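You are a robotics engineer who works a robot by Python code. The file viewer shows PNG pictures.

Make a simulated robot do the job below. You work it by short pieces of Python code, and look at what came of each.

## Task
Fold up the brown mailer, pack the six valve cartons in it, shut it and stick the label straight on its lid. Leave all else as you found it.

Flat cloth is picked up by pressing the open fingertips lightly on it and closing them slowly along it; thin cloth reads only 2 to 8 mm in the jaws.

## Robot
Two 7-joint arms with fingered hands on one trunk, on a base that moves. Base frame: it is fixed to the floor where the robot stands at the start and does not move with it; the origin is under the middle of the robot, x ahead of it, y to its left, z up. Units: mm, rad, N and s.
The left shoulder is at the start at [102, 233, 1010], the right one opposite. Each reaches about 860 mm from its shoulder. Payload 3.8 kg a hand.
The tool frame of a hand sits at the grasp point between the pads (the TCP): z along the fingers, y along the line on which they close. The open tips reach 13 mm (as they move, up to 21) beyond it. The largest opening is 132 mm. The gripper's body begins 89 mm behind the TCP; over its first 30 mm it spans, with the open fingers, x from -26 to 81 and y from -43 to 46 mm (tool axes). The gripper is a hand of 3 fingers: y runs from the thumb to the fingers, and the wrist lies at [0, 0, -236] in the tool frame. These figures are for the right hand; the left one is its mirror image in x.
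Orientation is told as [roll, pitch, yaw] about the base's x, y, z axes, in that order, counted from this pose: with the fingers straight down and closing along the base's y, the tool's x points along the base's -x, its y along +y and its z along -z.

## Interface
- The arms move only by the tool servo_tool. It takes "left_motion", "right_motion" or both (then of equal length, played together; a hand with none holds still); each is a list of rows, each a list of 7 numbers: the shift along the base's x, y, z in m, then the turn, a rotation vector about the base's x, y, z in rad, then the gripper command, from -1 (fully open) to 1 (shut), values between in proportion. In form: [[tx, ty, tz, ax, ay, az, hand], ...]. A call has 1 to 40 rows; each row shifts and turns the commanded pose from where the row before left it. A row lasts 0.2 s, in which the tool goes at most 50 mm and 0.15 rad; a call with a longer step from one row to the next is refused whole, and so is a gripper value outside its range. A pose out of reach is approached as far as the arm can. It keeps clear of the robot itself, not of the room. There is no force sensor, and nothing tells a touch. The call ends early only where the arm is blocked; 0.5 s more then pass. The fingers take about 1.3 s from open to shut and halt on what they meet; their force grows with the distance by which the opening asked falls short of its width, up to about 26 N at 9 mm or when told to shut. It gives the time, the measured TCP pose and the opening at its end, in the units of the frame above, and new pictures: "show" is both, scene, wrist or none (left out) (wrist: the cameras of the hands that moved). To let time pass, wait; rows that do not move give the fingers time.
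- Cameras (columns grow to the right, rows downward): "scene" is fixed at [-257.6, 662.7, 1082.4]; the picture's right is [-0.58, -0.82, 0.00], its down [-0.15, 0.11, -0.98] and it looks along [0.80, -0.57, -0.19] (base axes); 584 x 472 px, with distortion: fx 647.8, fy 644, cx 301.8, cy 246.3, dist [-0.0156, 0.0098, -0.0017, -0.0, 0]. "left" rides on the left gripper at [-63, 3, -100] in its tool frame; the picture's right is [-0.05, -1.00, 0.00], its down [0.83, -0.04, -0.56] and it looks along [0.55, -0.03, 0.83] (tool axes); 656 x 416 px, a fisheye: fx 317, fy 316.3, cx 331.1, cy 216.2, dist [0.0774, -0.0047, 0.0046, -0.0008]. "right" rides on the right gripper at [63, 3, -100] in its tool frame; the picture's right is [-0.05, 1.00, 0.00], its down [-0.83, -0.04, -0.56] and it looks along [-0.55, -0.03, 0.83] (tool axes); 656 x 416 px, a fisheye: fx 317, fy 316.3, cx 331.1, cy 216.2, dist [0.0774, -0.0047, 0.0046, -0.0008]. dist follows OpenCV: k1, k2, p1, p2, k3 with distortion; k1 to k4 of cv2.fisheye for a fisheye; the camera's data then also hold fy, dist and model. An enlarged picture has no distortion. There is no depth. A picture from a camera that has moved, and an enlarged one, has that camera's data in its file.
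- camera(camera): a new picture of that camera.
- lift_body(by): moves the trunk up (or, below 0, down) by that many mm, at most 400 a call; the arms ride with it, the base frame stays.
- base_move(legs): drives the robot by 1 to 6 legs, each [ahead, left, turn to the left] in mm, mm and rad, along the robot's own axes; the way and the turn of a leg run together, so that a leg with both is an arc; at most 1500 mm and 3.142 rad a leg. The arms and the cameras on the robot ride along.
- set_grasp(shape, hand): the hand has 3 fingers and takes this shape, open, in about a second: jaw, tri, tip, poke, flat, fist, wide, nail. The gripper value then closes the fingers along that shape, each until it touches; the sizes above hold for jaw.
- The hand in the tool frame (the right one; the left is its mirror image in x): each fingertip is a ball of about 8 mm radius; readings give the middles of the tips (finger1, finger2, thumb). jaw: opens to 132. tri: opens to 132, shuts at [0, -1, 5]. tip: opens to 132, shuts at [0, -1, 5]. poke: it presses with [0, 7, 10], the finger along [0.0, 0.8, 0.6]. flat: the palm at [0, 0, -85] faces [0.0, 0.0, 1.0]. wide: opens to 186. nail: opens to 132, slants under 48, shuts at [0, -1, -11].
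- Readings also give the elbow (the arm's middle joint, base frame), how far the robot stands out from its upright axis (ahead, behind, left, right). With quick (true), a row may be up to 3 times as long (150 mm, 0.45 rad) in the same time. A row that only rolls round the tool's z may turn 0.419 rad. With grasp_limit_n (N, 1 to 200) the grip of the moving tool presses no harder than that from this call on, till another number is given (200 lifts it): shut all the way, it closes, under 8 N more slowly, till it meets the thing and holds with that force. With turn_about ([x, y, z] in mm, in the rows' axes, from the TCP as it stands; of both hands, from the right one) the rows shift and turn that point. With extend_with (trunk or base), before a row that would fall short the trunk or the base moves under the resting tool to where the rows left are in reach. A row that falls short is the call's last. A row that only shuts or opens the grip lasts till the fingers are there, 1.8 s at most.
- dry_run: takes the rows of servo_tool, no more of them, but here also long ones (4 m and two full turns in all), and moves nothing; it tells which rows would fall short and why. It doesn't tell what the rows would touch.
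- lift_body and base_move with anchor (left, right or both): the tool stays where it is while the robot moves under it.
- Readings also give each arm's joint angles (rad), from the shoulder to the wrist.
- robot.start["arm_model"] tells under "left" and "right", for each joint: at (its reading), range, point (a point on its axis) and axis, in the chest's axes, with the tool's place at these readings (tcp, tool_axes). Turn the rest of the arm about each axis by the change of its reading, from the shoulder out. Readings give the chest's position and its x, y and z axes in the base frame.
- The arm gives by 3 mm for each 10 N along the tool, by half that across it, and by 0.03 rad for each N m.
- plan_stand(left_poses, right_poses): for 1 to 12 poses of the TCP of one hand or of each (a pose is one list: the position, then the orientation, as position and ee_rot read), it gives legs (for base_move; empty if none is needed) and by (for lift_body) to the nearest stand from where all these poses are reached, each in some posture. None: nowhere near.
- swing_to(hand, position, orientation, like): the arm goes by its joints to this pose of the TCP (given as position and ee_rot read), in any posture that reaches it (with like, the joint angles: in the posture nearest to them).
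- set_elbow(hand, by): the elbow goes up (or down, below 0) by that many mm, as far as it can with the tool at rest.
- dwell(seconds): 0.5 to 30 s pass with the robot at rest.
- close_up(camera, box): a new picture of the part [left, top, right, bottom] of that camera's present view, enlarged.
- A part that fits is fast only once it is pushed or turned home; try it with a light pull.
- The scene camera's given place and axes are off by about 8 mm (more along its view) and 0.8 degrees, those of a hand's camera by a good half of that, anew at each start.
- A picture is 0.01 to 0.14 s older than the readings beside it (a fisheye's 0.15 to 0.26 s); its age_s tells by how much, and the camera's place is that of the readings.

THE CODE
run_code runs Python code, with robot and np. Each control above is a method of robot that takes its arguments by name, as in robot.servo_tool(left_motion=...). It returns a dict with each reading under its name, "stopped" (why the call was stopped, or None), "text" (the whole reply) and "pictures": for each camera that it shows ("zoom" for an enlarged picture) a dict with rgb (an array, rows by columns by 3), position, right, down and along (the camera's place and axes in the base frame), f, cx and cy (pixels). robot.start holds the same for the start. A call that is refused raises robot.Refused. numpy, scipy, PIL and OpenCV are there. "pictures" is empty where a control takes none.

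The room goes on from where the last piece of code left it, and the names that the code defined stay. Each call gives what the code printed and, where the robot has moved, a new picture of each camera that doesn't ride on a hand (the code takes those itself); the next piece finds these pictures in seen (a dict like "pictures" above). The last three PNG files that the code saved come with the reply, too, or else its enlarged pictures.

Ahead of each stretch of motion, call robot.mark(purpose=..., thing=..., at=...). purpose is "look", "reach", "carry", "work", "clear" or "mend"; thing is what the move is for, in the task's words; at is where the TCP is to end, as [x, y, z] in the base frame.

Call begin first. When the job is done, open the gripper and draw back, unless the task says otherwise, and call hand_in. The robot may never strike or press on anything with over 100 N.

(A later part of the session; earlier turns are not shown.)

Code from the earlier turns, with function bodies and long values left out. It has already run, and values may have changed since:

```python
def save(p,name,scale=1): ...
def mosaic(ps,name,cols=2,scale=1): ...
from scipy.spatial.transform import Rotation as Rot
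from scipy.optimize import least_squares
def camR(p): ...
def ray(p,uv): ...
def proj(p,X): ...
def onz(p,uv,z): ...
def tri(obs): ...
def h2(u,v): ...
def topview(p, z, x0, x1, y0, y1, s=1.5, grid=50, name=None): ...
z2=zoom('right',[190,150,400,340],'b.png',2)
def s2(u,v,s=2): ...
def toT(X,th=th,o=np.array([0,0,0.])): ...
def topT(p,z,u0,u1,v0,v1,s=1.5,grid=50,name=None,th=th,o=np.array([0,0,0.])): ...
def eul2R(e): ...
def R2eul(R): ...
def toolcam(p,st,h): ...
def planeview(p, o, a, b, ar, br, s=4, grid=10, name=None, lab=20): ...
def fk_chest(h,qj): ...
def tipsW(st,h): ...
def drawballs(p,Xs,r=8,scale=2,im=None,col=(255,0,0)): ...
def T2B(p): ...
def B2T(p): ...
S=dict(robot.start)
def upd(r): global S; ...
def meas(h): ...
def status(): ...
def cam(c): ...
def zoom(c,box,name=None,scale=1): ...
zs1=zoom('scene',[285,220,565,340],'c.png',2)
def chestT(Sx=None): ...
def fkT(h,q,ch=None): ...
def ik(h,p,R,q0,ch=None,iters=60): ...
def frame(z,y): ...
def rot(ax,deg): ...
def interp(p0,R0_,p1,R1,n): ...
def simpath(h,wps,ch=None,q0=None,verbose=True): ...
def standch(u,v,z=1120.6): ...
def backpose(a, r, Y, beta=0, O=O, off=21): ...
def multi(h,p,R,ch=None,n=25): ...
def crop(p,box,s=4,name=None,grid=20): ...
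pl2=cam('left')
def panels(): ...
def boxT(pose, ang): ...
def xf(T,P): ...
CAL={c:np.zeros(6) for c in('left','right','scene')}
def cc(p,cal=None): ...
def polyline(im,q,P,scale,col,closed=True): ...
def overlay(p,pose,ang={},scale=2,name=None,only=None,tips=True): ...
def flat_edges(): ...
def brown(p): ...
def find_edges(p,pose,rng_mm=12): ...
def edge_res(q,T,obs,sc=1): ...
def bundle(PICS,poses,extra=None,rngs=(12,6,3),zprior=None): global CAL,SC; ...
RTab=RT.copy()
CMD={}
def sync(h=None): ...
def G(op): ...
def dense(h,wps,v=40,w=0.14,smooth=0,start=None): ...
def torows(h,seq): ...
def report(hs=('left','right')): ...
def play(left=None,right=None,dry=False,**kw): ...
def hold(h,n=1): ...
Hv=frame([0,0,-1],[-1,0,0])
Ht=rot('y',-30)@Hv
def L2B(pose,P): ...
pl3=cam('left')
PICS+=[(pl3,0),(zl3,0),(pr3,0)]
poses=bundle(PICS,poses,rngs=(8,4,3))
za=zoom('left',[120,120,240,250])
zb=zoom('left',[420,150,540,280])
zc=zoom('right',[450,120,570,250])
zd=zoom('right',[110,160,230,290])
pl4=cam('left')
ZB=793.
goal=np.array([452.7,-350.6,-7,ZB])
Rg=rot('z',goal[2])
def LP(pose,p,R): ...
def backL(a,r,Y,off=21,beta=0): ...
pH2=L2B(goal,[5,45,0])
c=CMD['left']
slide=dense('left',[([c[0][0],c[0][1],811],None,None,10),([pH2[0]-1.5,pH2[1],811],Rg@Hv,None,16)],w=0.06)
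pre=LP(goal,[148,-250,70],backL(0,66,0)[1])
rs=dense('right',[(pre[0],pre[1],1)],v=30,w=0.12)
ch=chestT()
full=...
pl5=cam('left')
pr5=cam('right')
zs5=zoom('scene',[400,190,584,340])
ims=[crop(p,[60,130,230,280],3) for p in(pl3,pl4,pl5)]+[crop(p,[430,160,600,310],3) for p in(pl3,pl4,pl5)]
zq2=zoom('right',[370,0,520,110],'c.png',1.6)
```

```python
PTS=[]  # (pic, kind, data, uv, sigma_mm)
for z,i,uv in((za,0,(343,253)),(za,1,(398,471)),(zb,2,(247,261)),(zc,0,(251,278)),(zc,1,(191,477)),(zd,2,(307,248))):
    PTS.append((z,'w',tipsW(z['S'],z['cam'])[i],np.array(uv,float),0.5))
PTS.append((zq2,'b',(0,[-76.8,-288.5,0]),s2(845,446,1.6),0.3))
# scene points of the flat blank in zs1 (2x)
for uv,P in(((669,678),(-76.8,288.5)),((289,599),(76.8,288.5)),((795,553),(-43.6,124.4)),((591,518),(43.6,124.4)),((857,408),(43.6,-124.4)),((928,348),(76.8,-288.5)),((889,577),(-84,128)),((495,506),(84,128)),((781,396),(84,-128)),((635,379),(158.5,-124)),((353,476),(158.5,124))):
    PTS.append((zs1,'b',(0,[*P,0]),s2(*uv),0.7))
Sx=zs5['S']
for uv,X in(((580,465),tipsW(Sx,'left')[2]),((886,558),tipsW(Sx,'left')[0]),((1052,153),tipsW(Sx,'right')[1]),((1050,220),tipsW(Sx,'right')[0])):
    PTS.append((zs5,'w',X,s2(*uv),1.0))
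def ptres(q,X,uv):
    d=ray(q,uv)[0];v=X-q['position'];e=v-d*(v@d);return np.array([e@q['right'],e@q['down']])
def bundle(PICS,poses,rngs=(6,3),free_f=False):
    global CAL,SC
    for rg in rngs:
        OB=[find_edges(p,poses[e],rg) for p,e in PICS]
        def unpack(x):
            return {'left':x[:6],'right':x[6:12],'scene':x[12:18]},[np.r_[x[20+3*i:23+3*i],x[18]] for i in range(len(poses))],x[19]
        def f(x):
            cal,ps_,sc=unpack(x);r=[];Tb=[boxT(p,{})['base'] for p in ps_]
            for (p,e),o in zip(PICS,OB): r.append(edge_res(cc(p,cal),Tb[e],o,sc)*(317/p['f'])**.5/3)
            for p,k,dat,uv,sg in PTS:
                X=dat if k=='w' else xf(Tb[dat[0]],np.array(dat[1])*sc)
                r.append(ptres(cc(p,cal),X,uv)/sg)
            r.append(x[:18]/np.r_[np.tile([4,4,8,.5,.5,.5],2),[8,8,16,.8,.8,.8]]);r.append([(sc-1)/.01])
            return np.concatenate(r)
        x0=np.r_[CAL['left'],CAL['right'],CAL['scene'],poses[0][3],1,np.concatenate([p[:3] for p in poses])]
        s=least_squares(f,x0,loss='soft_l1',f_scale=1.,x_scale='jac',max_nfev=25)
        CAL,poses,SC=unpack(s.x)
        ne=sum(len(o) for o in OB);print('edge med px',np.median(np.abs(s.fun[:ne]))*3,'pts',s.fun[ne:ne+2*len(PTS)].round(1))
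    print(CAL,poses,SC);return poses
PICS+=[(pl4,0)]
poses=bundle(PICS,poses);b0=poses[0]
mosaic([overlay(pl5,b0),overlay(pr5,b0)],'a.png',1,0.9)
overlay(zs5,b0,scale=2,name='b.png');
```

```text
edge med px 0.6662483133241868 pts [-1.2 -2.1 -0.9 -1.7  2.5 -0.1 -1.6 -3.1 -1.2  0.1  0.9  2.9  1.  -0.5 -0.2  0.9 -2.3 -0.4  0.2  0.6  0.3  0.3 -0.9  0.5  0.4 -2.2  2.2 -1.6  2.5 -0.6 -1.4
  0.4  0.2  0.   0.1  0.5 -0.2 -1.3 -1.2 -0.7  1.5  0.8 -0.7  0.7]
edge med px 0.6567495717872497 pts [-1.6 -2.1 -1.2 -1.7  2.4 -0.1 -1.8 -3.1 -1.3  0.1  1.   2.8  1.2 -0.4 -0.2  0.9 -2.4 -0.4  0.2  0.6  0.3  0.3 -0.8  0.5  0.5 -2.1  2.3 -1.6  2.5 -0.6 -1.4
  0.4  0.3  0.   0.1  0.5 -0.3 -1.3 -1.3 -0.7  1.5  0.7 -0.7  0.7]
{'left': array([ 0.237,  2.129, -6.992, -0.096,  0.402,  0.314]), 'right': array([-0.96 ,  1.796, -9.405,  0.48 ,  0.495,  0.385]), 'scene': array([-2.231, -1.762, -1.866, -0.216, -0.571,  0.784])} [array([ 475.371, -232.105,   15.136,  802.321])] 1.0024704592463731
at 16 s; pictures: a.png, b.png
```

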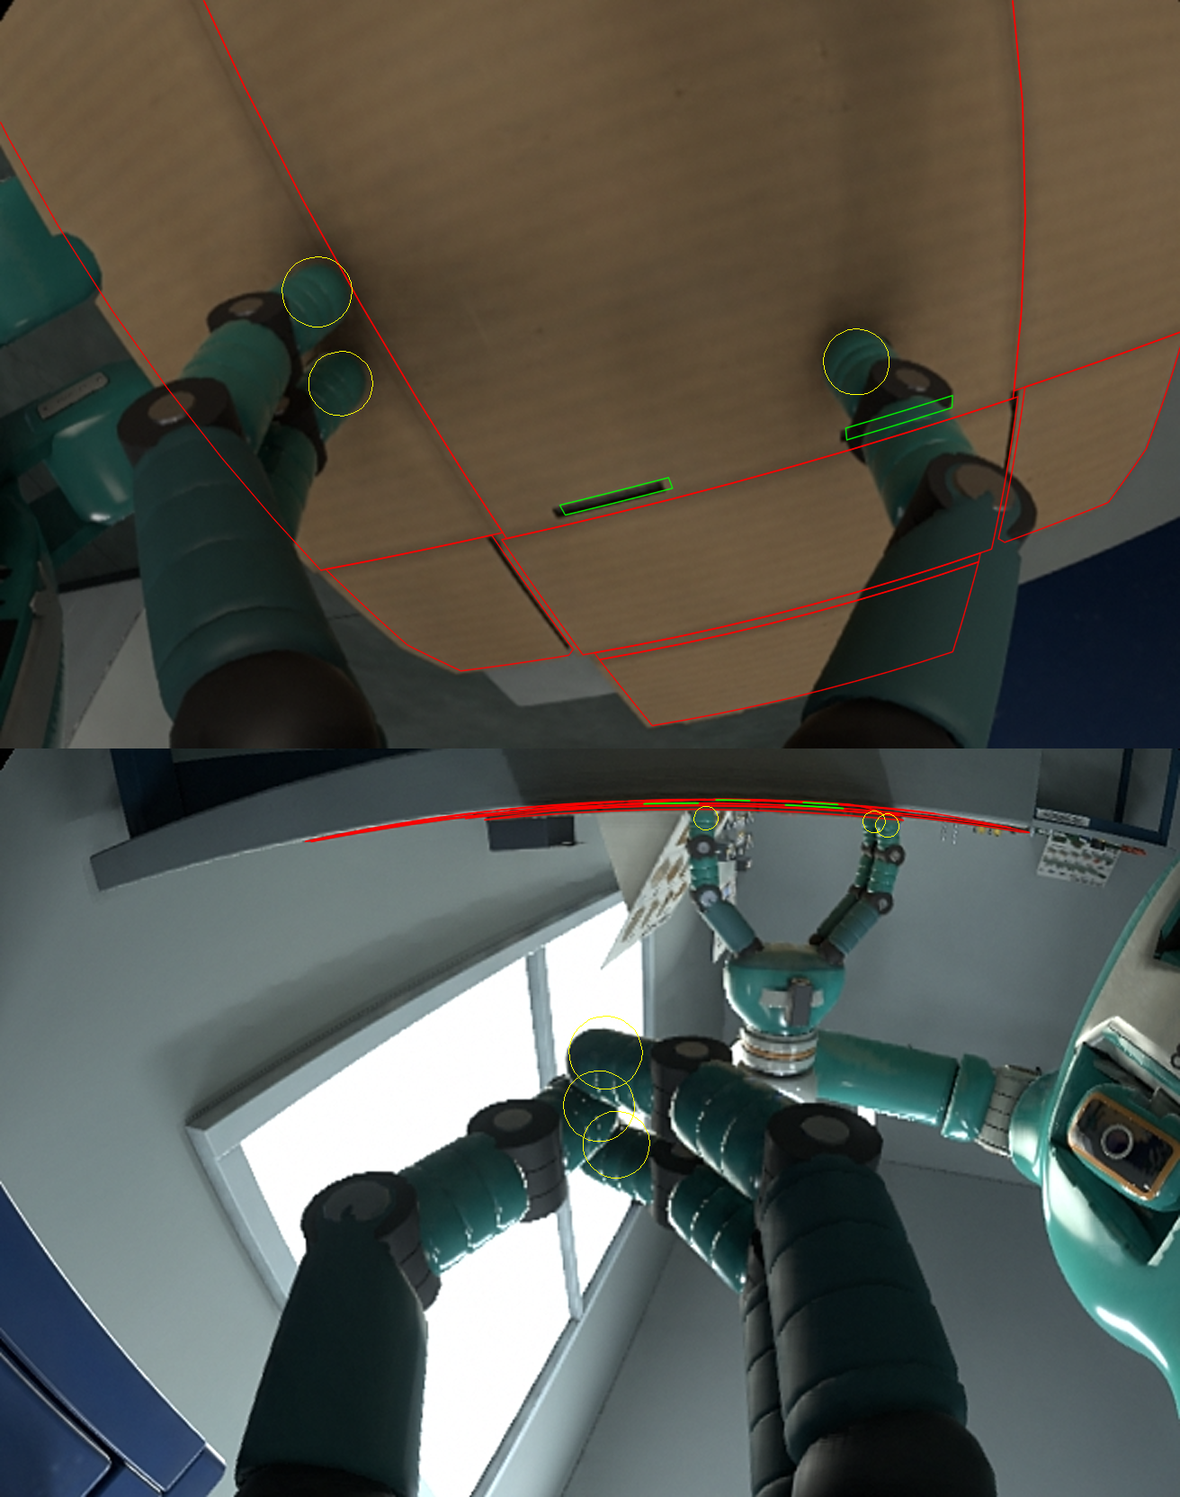

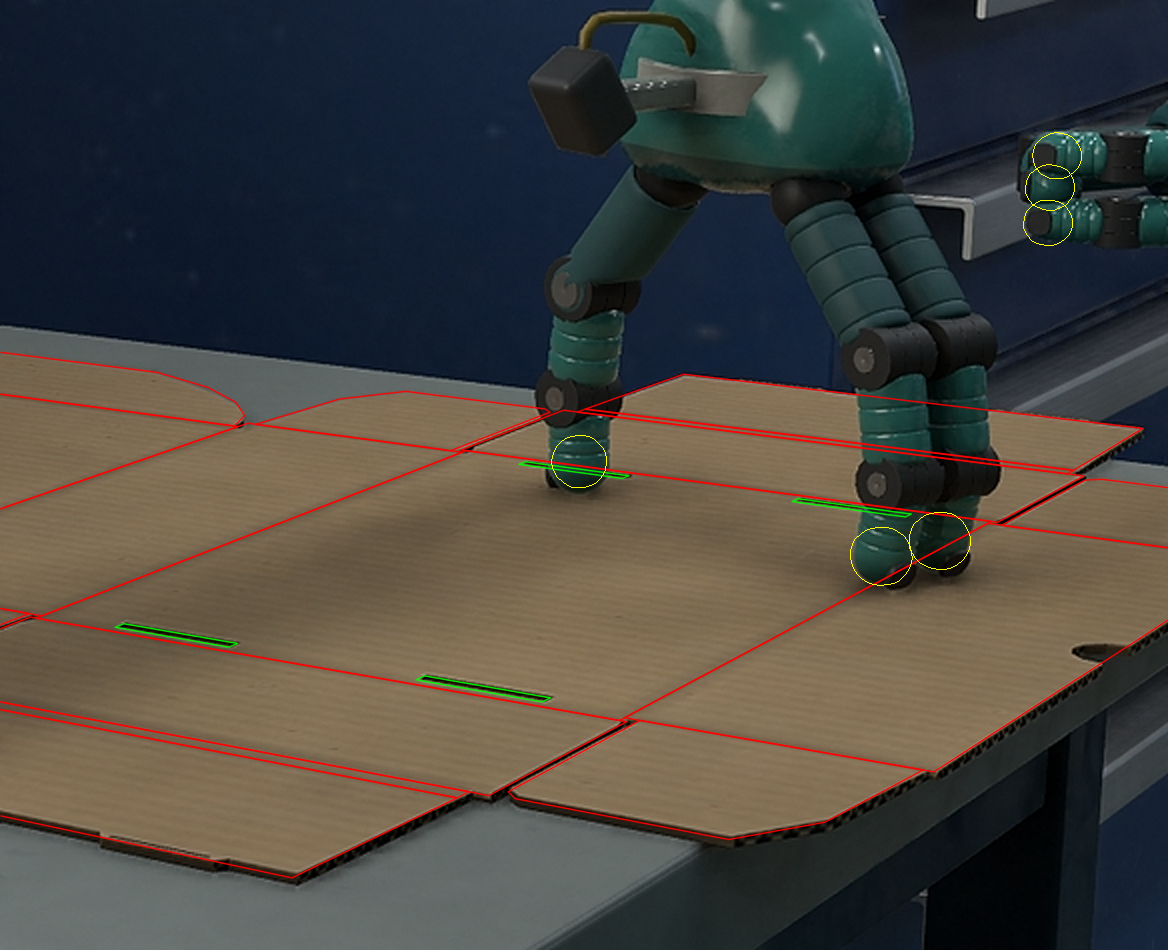

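```python
ZB=802.6;ZT=799.6;b0[3]=ZB;goal[3]=ZB
q=toolcam(cc(pr5),pr5['S'],'right')
i1=planeview(q,[9,0,0],[0,1,0],[0,0,-1],(-70,10),(-20,100),6);i2=planeview(q,[21,0,0],[0,1,0],[0,0,-1],(-10,70),(-20,100),6);mosaic([i1,i2],'c.png')
Rp=frame([0,1,0],[0,0,-1])
c=CMD['left']
ls=dense('left',[([c[0][0],c[0][1],836],None,None,13),(L2B(goal,[5,45,32]),Rg@Ht,1,30)],w=0.1)
rs=dense('right',[(*LP(b0,[0,-325,-1.5],Rp),G(40)),(LP(b0,[0,-277,-1.5],Rp)[0],None,None,16)],v=25)
play(left=ls,right=rs,dry=True)
robot.mark(purpose='mend',thing='brown mailer',at=L2B(b0,[0,-277,-1.5]).tolist())
play(left=ls,right=rs)
pl6=cam('left');pr6=cam('right')
mosaic([overlay(pl6,b0),overlay(pr6,b0)],'a.png',1,0.9)
```

```text
15 rows; dry: every row is in reach
left fingertips at the last pose, as now bent (base frame): [[414.0, -289.0, 799.0], [413.0, -313.0, 800.0], [521.0, -314.0, 864.0]]
right fingertips at the last pose, as now bent (base frame): [[559.0, -494.0, 798.0], [536.0, -500.0, 798.0], [548.0, -498.0, 800.0]]
left [ 463.3 -305.5  834.7] meas-cmd [0.2 1.  0.1] rot [ 0.1 -0.  -0. ] open 0.1 q [ 1.74  0.93 -1.58  2.39 -2.35  1.45  1.84] elb [ 404.  -11. 1119.]
right [ 547.  -500.7  800. ] meas-cmd [-0.7 -1.2 -1.1] rot [-0.2 -0.   0.2] open 38.9 q [ 0.99  0.42 -0.03  0.73 -1.23  1.85 -1.78] elb [ 327. -710.  888.]
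t 19.1 stopped: None
at 19 s; pictures: scene, c.png, a.png
```

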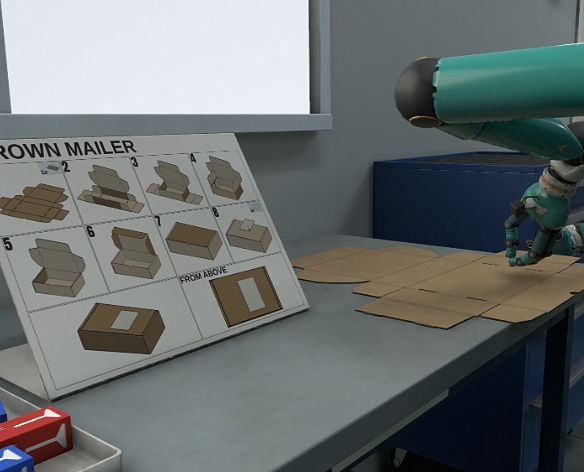

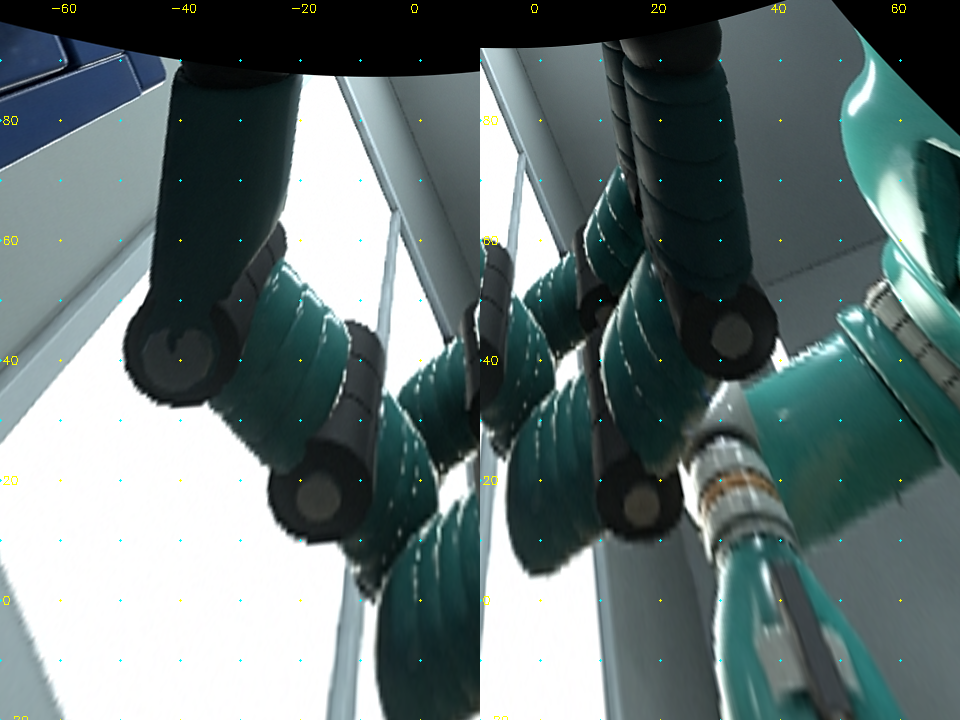

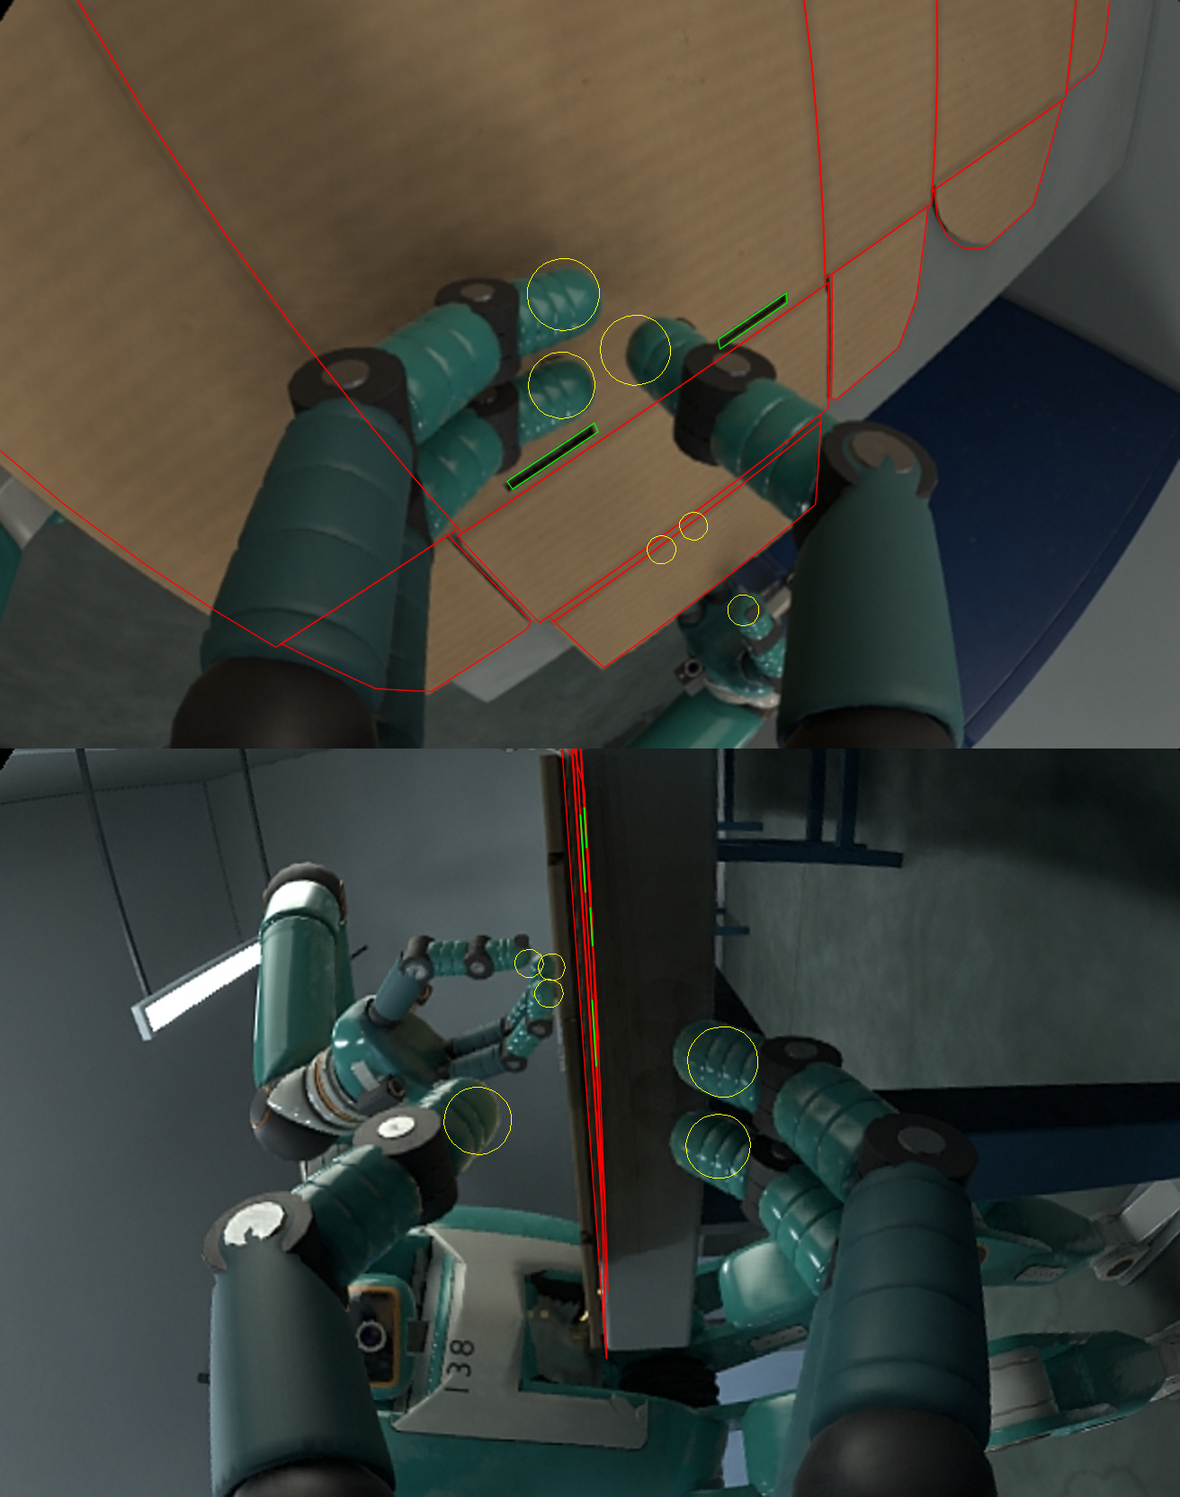

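```python
robot.mark(purpose='carry',thing='brown mailer',at=L2B(goal,[0,-277,0]).tolist())
c=CMD['right']
play(right=[(c[0]+[0,0,2.5],c[1],G(20)),(c[0]+[0,0,2.5],c[1],1.)]+[(c[0]+[0,0,2.5],c[1],1.)],grasp_limit_n=14)
pg=LP(goal,[0,-277,1.5],Rp)
rs=dense('right',[(pg[0],pg[1],1)],v=18,w=0.05)
play(right=rs)
pl7=cam('left');pr7=cam('right');zs7=zoom('scene',[400,190,584,340])
mosaic([overlay(pl7,goal),overlay(pr7,goal)],'a.png',1,0.9);overlay(zs7,goal,scale=2,name='b.png');
```

```text
right [ 548.4 -500.2  803.1] meas-cmd [ 0.7 -0.7 -0.5] rot [-0.1  0.   0. ] open 0.3 q [ 0.99  0.42 -0.03  0.74 -1.23  1.85 -1.78] elb [ 326. -713.  891.]
t 21.2 stopped: None
right [ 418.8 -627.   802. ] meas-cmd [-0.1 -1.5 -2.1] rot [-0.   0.1 -0.1] open 0.1 q [ 0.26  0.5   0.3   1.55 -1.07  1.64 -1.57] elb [ 100. -792.  828.]
t 23.9 stopped: None
at 24 s; pictures: scene, a.png, b.png
```

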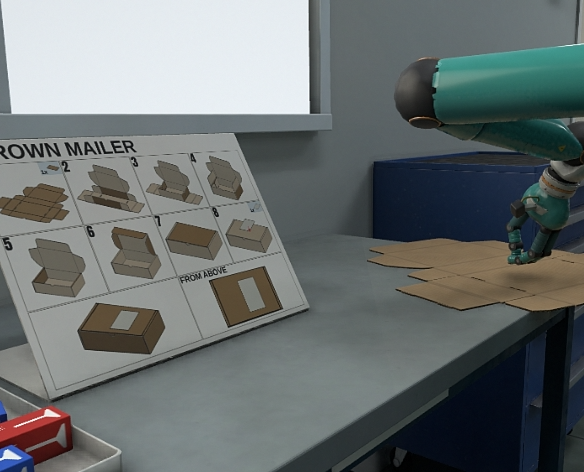

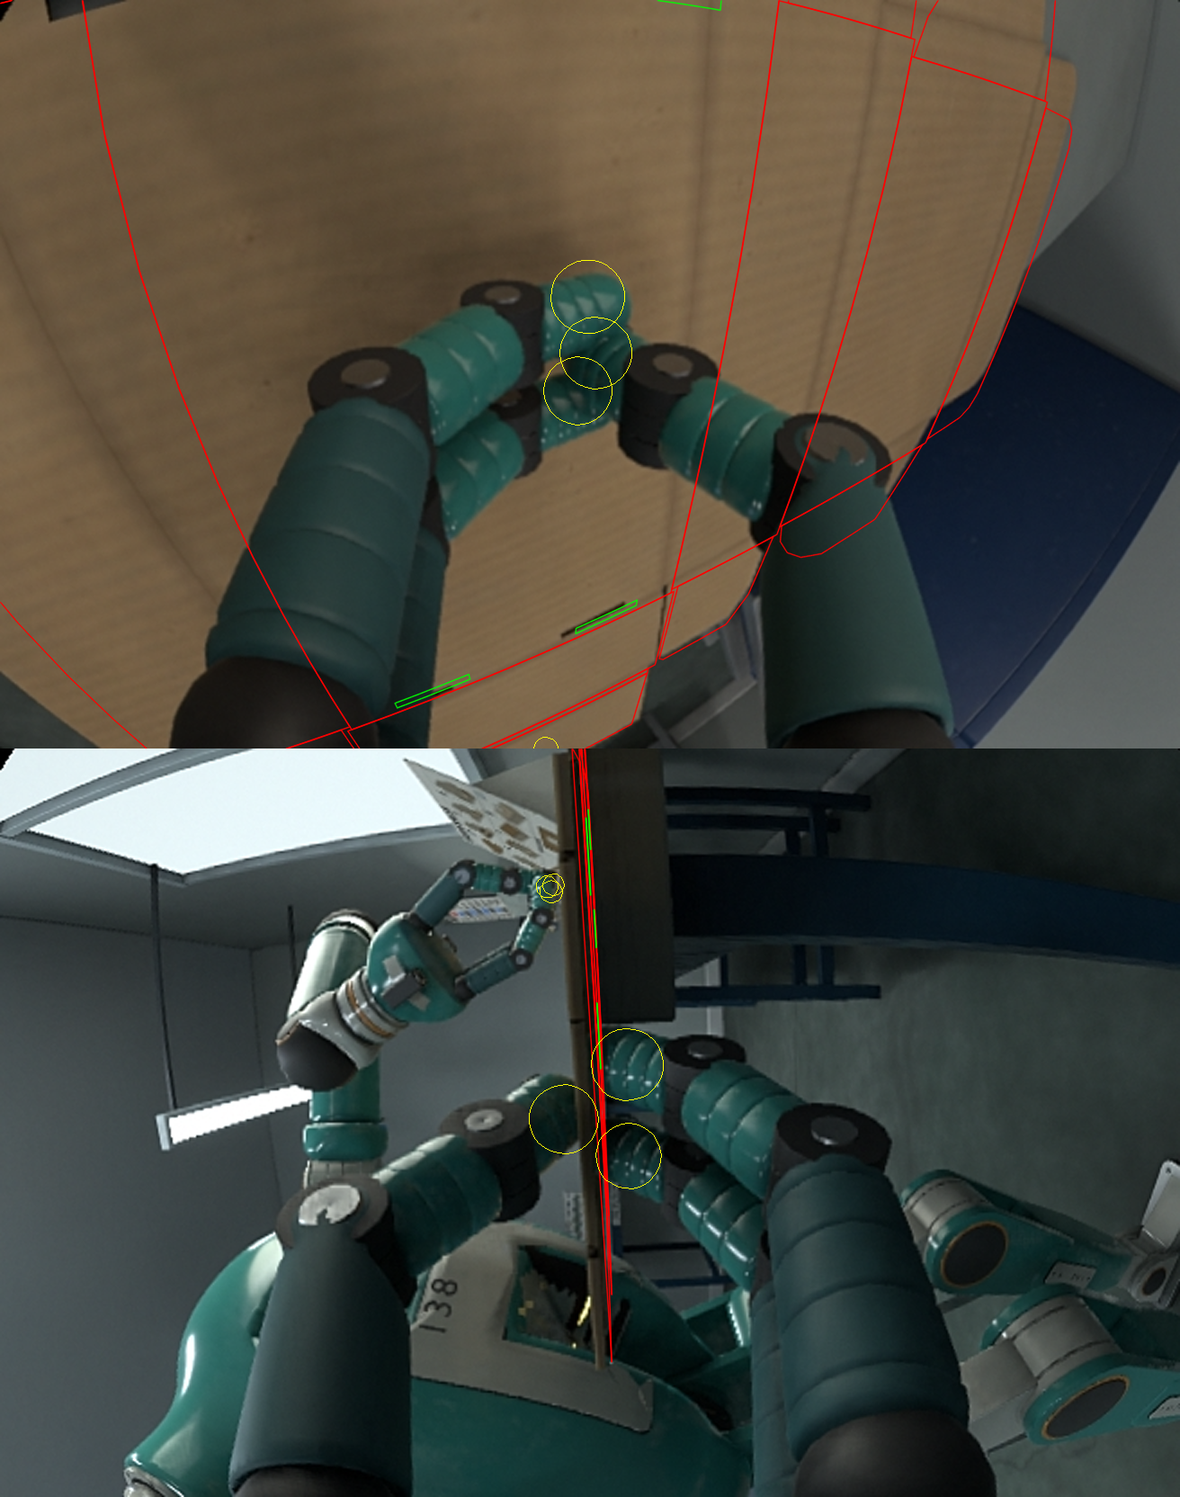

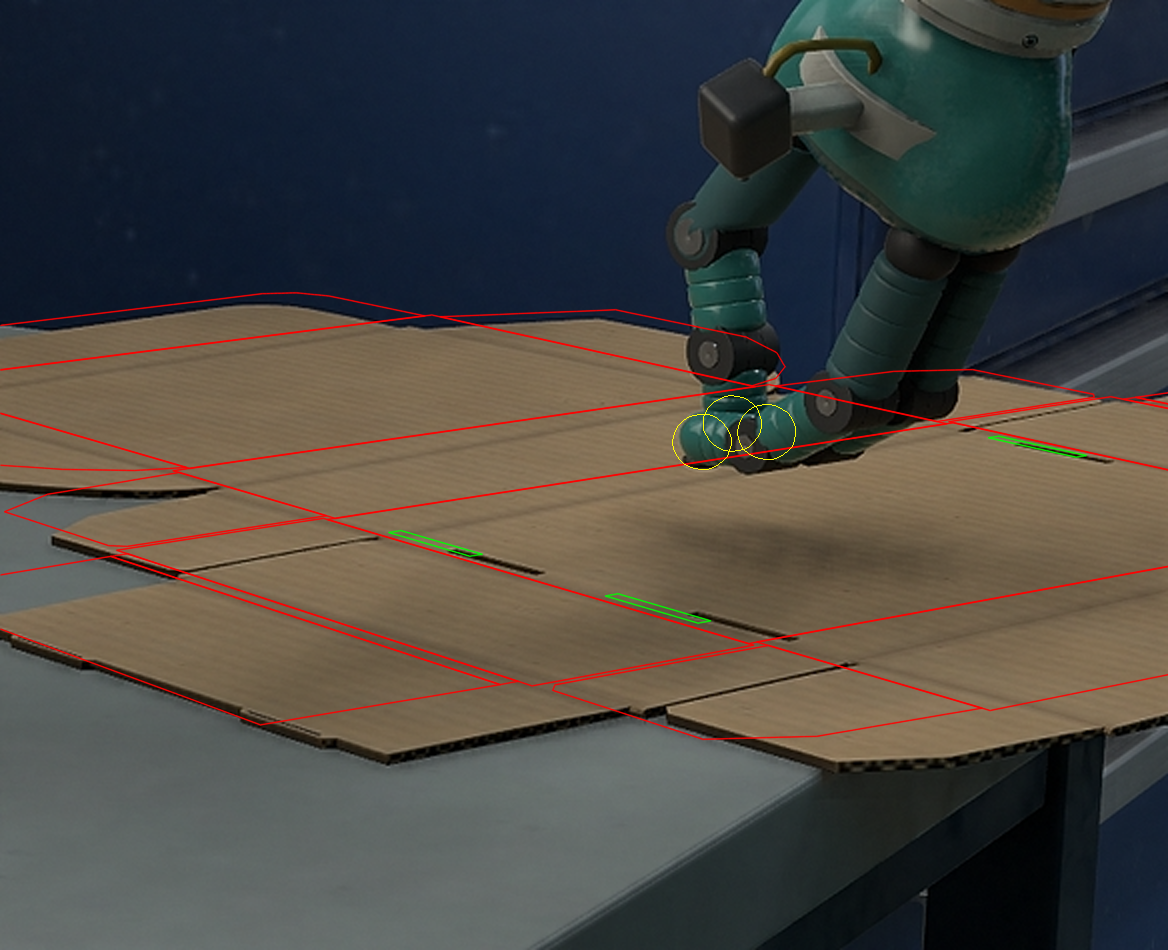

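```python
def fit(obs,pose,ang=None,free=(),fitpose=True,prior=None,verbose=True):
    # obs: (pic, panel, local xy(z), uv) ; or (pic,panel,(a,b),uv,'line')
    ang=dict(ang or {});pose=np.array(pose,float)
    def un(x):
        a=dict(ang);a.update({k:x[3+i] for i,k in enumerate(free)})
        return (np.r_[x[:3],pose[3]] if fitpose else pose),a
    qs=[cc(o[0]) for o in obs]
    def f(x):
        ps_,a=un(x);Ts=boxT(ps_,a);r=[]
        for o,q in zip(obs,qs):
            if len(o)>4:
                A,B=xf(Ts[o[1]],np.array(o[2],float));d=ray(q,o[3])[0];n=np.cross(B-A,d);n/=np.linalg.norm(n);r.append([n@(A-q['position'])])
            else: r.append(ptres(q,xf(Ts[o[1]],np.array(o[2],float)),np.array(o[3],float)))
        r.append((x[:3]-pose[:3])*(prior or 0.02));r.append((x[3:]-x0[3:])*0.005)
        return np.concatenate(r)
    x0=np.r_[pose[:3],[ang.get(k,0) for k in free]]
    s=least_squares(f,x0,loss='soft_l1',f_scale=2);ps_,a=un(s.x)
    if verbose: print('pose',ps_.round(1),{k:round(float(v),1) for k,v in a.items()},'res',s.fun[:-len(x0)].round(1))
    return ps_,a
obs=[(zs7,'base',P,s2(*uv)) for uv,P in(((388,752),(-76.8,288.5)),((746,626),(-43.6,124.4)),((496,562),(43.6,124.4)),((1060,452),(43.6,-124.4)),((856,663),(-84.5,128)),((378,538),(84.5,128)),((960,431),(84.5,-128)))]
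obs+=[(pl7,'base',(43.6,-124.4),s2(594,619,1.8)),(pl7,'base',(84.5,-128),s2(665,586,1.8))]
b1,_=fit(obs,goal)
for nm,P in(('centre',[0,0,0]),('ball',[135,-120,0]),('wall corner',[158,-128,0]),('wrist',[143,-362,0]),('base FR',[-82,-131,0]),('base BR',[82,-131,0]),('front TL',[-158,128,0]),('hold',[5,45,0])): print(nm,(L2B(b1,P)@RTab).round())
c2=onz(cc(z2),s2(181,432),ZT)[0];print('table corner',c2@RTab, onz(cc(pl2),s2(667,243,1.8),ZT)[0]@RTab)
overlay(pl7,b1,scale=1.8,name='a.png');
```

```text
pose [ 435.8 -350.4   -3.   802.6] {} res [-0.2  1.  -0.9 -0.1 -0.4 -0.3 -1.5 -0.3  1.1 -0.6  0.6 -0.8 -2.3 -1.1 -0.8  1.2 -0.9  1.4]
centre [ 329. -452.  803.]
ball [ 419. -609.  803.]
wall corner [ 439. -623.  803.]
wrist [ 352. -841.  803.]
base FR [ 210. -551.  803.]
base BR [ 366. -602.  803.]
front TL [ 219. -281.  803.]
hold [ 347. -411.  803.]
table corner [ 265.726 -598.263  799.6  ] [ 267.345 -599.566  799.6  ]
at 24 s; pictures: a.png
```

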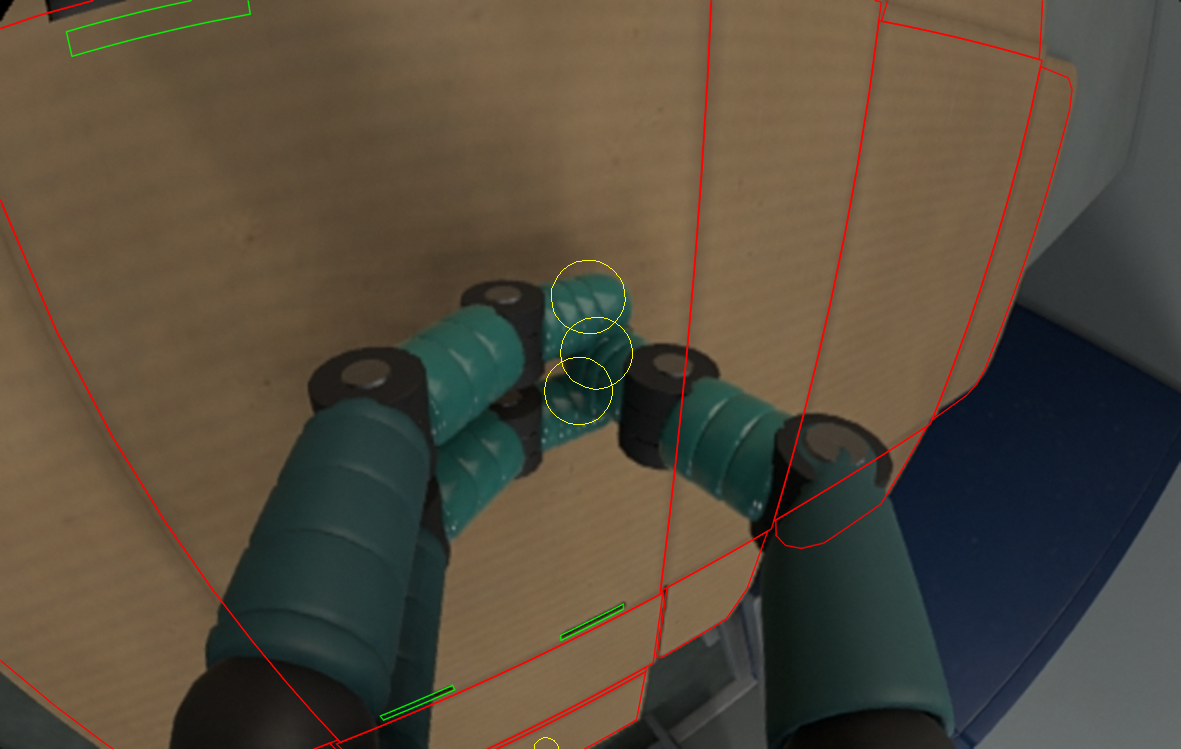

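```python
zl7a=zoom('left',[0,0,110,70]);zl7b=zoom('left',[280,290,420,416]);zl7c=zoom('left',[450,0,620,120]);zr7=zoom('right',[270,0,400,360])
mosaic([overlay(z,b1,scale=1) for z in(zl7a,zl7b,zl7c,zr7)],'a.png',2)
```

```text
at 24 s; pictures: a.png
```

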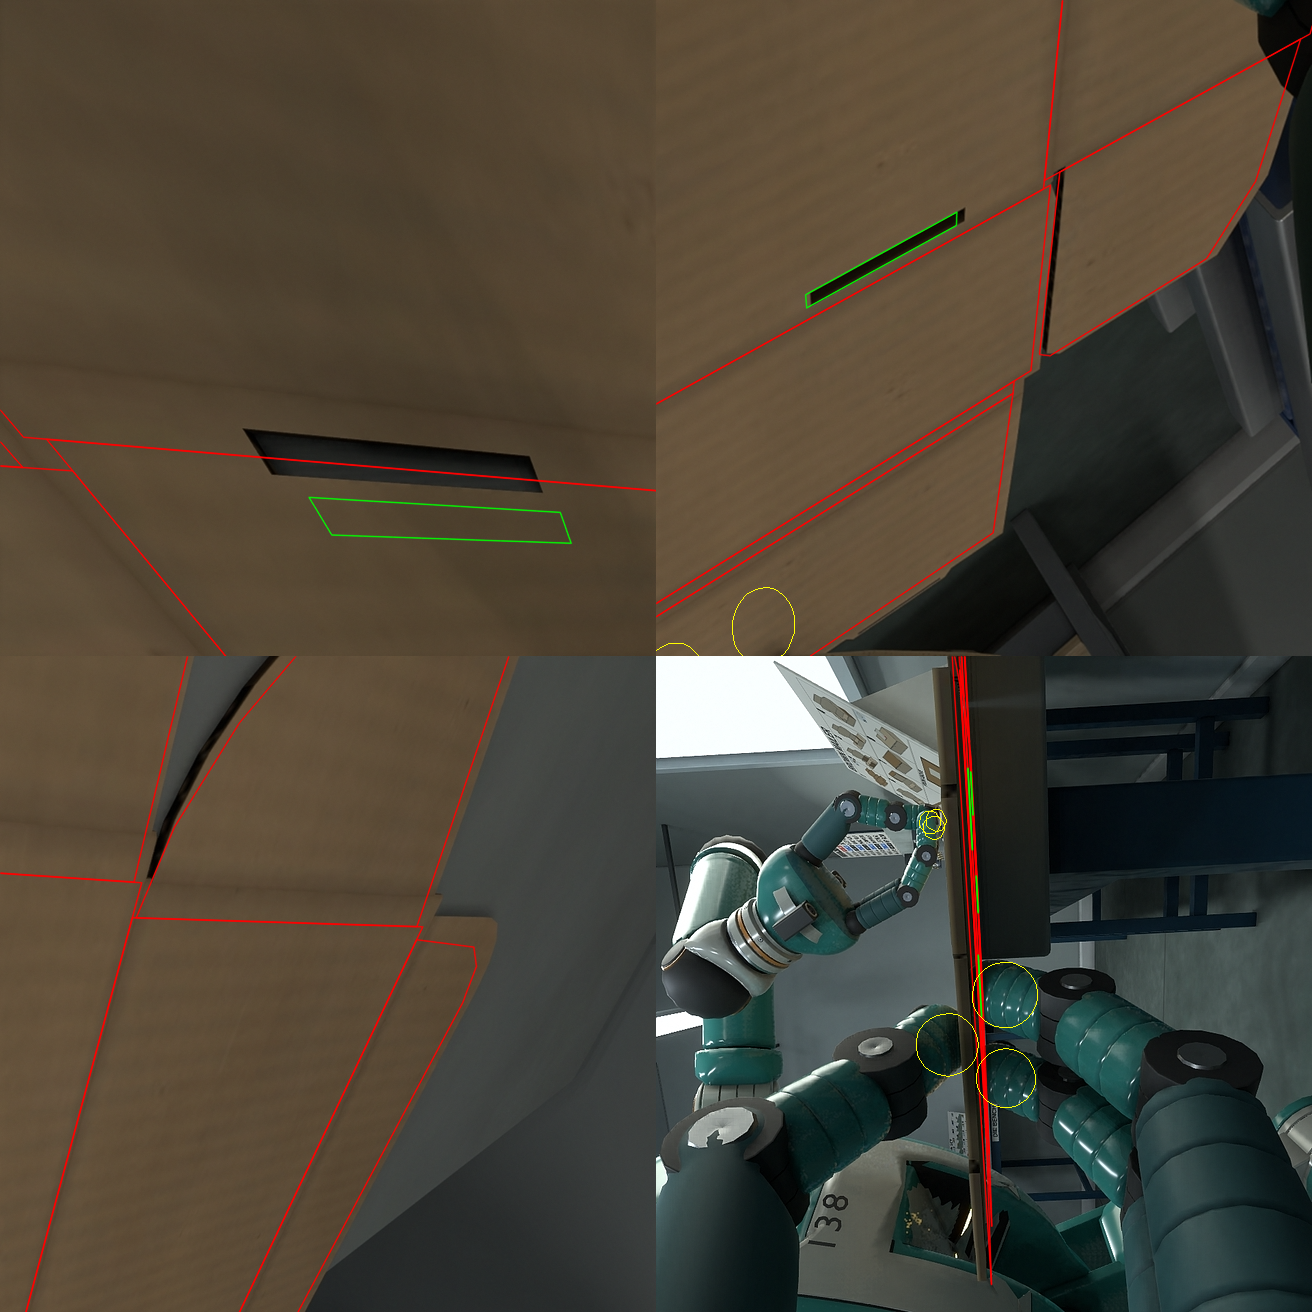

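```python
obs2=obs[:7]+[(zl7a,'base',P,uv) for uv,P in(((244,429),(-60.6,126.7)),((529,456),(-26.6,126.7)),((542,492),(-26.6,122.1)),((272,474),(-60.6,122.1)))]+[(zl7b,'base',(43.6,-124.4),(232,258)),(zl7b,'base',(86.5,-128),(408,170)),(zl7c,'base',(158.5,128),(150,221)),(zl7c,'base',(318.5,121.5),(441,238))]
def f(x):
    T=np.eye(4);T[:3,:3]=Rot.from_euler('xyz',x[3:],degrees=True).as_matrix();T[:3,3]=x[:3]
    return np.concatenate([ptres(cc(o[0]),xf(T,np.array(o[2],float)),np.array(o[3],float)) for o in obs2])
s=least_squares(f,[435,-350,803,0,0,-3]);print(s.x,s.fun.round(1))
zoom('scene',[385,245,500,320],'a.png',2);
```

```text
[ 433.807 -346.019  804.009   -0.002    0.093   -3.035] [-1.7  0.8 -1.9 -0.5 -1.7 -0.6 -2.  -0.7  0.2 -0.9 -0.8 -1.1 -2.9 -1.4 -0.3  1.9 -0.5  2.2 -0.5  2.2 -0.2  1.9 -2.3 -0.1 -1.7 -0.2 -1.7 -3.1 -0.4  3.1]
at 24 s; pictures: a.png
```

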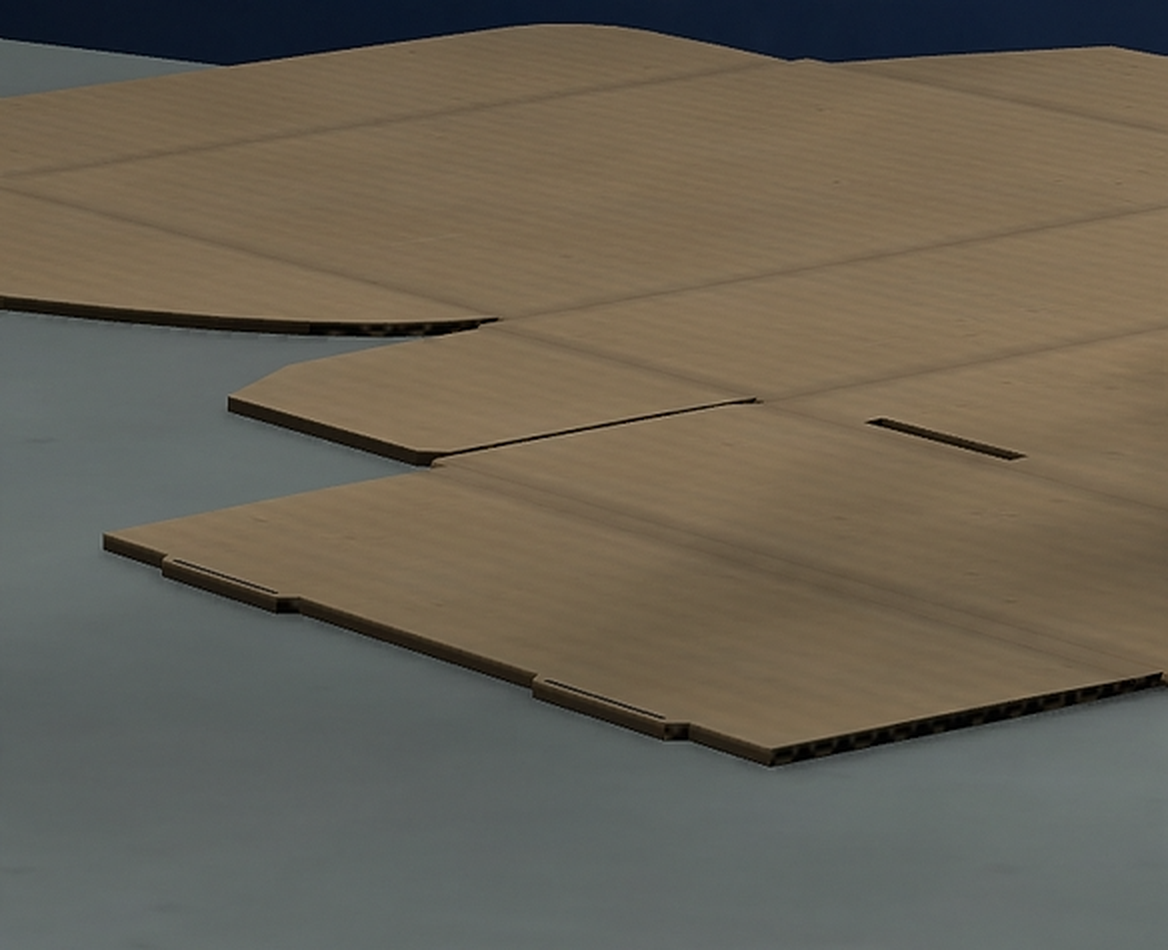

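```python
for o in obs2: PTS.append((o[0],'b',(1,[*o[2],0]),np.array(o[3],float),0.7))
# edge-on corners of the pinched flap (mid thickness)
PTS.append((zr7,'b',(1,[76.8,-288.5,-1.5]),np.array([940-656,668-656.]),0.7));PTS.append((zr7,'b',(1,[-76.8,-288.5,-1.5]),np.array([981-656,1280-656.]),0.7))
PICS+=[(pl6,0),(pl5,0)]
def cc(p,cal=None):
    c=(cal or CAL)[p['cam']];q=dict(p);Rm=camR(p)
    q['position']=p['position']+Rm@c[:3];Rn=Rm@Rot.from_rotvec(np.radians(c[3:6])).as_matrix()
    q['right'],q['down'],q['along']=Rn.T
    k=1+c[6]/100;q['f']=p['f']*k
    if 'fy' in p: q['fy']=p['fy']*k
    return q
CAL={k:np.r_[v,0] for k,v in CAL.items()}
def bundle(PICS,poses,rngs=(4,3)):
    global CAL,SC
    for rg in rngs:
        OB=[find_edges(p,poses[e],rg) for p,e in PICS]
        def unpack(x):
            return {'left':x[:7],'right':x[7:14],'scene':x[14:21]},[np.r_[x[23+3*i:26+3*i],x[21]] for i in range(len(poses))],x[22]
        def f(x):
            cal,ps_,sc=unpack(x);r=[];Tb=[boxT(p,{})['base'] for p in ps_]
            for (p,e),o in zip(PICS,OB): r.append(edge_res(cc(p,cal),Tb[e],o,sc)*(317/p['f'])**.5/3)
            for p,k,dat,uv,sg in PTS:
                X=dat if k=='w' else xf(Tb[dat[0]],np.array(dat[1])*sc)
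                r.append(ptres(cc(p,cal),X,uv)/sg)
            r.append(x[:21]/np.r_[np.tile([4,4,8,.5,.5,.5,1.5],2),[8,8,16,.8,.8,.8,1.5]]);r.append([(sc-1)/.02])
            return np.concatenate(r)
        x0=np.r_[CAL['left'],CAL['right'],CAL['scene'],poses[0][3],1,np.concatenate([p[:3] for p in poses])]
        s=least_squares(f,x0,loss='soft_l1',f_scale=1.,x_scale='jac',max_nfev=25)
        CAL,poses,SC=unpack(s.x)
        ne=sum(len(o) for o in OB)
    print('edge med px',np.median(np.abs(s.fun[:ne]))*3,'pts',s.fun[ne:ne+2*len(PTS)].round(1))
    print(CAL,poses,SC);return poses
poses=bundle(PICS,[poses[0],np.array([434,-347,-3,803.])])
```

```text
edge med px 0.7383460438003696 pts [-1.9 -2.5 -1.4 -1.9  3.2 -0.6 -2.7 -4.1 -2.3 -0.6 -0.9  2.4  0.3  0.7  0.6  0.1 -2.6 -0.4  1.2 -0.   0.7  0.1  0.2  0.2  1.6 -2.3  3.4 -2.4  2.6 -0.6 -0.6
  0.3  0.5  0.2 -0.3  0.7  0.2 -0.6 -0.2 -0.3  2.   0.9 -0.1  1.  -3.1  2.4 -2.1  0.6 -1.9  0.5 -0.5  0.1  1.  -0.1 -0.9 -0.2 -1.8 -0.9  0.1  1.8  0.   2.4
  0.1  2.4  0.2  1.8 -3.6 -0.2 -2.9 -0.  -1.6 -3.4  0.   6.6  2.2 -0.9  4.1  0.2]
{'left': array([ 0.1  ,  2.176, -5.492, -0.14 ,  0.384,  0.358, -0.638]), 'right': array([ 0.317,  2.031, -7.996,  0.466,  0.382,  0.429, -0.633]), 'scene': array([-4.483,  0.204, -0.804, -0.056, -0.384,  0.933,  0.614])} [array([ 475.214, -231.91 ,   15.03 ,  803.505]), array([ 434.081, -346.587,   -3.338,  803.505])] 1.0008404344222839
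at 24 s; pictures: none, as the robot has not moved
```

```python
ZB=803.3;ZT=800.3;b1=poses[1].copy();b1[3]=ZB
c=CMD['right'];b1[:2]+=[0,-12];R1=rot('z',b1[2])
robot.mark(purpose='carry',thing='brown mailer',at=(c[0]+[0,-12,0]).tolist())
rs=dense('right',[(c[0]+[0,-12,0],None,None,6)])
ls=dense('left',[(L2B(b1,[5,45,22]),R1@Ht,1,6),(L2B(b1,[5,45,8]),None,None,5)])
play(left=ls,right=rs)
print(S['left_fingertips'])
Rb0=backL(0,64,0)[1]
def mid(Ra,Rb,t): return Rot.from_rotvec(Rot.from_matrix(Rb@Ra.T).as_rotvec()*t).as_matrix()@Ra
c=CMD['right']
rs=[(c[0],c[1],G(30))]*1
rs+=dense('right',[(c[0]+c[1][:,2]*-38,None,G(30),20),(L2B(b1,[105,-325,-48]),R1@mid(Rp,Rb0,.7),1,25),(L2B(b1,[148,-215,-42]),R1@Rb0,1,28),(L2B(b1,[147,-150,-36]),None,1,22)],start=rs[-1],smooth=1)
play(right=rs,dry=True)
robot.mark(purpose='reach',thing='back wall of the brown mailer',at=L2B(b1,[147,-130,-30]).tolist())
play(right=rs,grasp_limit_n=200)
pl8=cam('left');pr8=cam('right');zs8=zoom('scene',[400,190,584,340])
mosaic([overlay(pl8,b1),overlay(pr8,b1)],'a.png',1,0.9);overlay(zs8,b1,scale=2,name='b.png');
```

```text
left [ 442.4 -314.   812.2] meas-cmd [ 0.7 -0.   0.9] rot [-0.  -0.1  0.3] open 0.1 q [ 1.69  0.84 -1.6   2.4  -2.42  1.56  1.97] elb [ 411.  -29. 1089.]
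right [ 421.2 -639.2  802. ] meas-cmd [ 2.3 -1.7 -2.1] rot [0.  0.2 0. ] open 0.2 q [ 0.27  0.52  0.3   1.52 -1.06  1.66 -1.58] elb [ 104. -797.  833.]
t 25.8 stopped: None
[[-11.6, -0.8, 3.8], [11.2, 0.8, 2.6], [-0.4, -2.8, 0.7]]
19 rows; dry: every row is in reach
right fingertips at the last pose, as now bent (base frame): [[566.0, -512.0, 754.0], [566.0, -512.0, 778.0], [581.0, -515.0, 766.0]]
right [ 572.8 -517.6  766.6] meas-cmd [ 0.7 -0.7 -0.7] rot [-0.1 -0.3  0.1] open 0.0 q [ 0.81  0.48 -0.1   0.9  -1.06  1.51 -0.24] elb [ 275. -742.  862.]
t 31.1 stopped: None
at 31 s; pictures: scene, a.png, b.png
```

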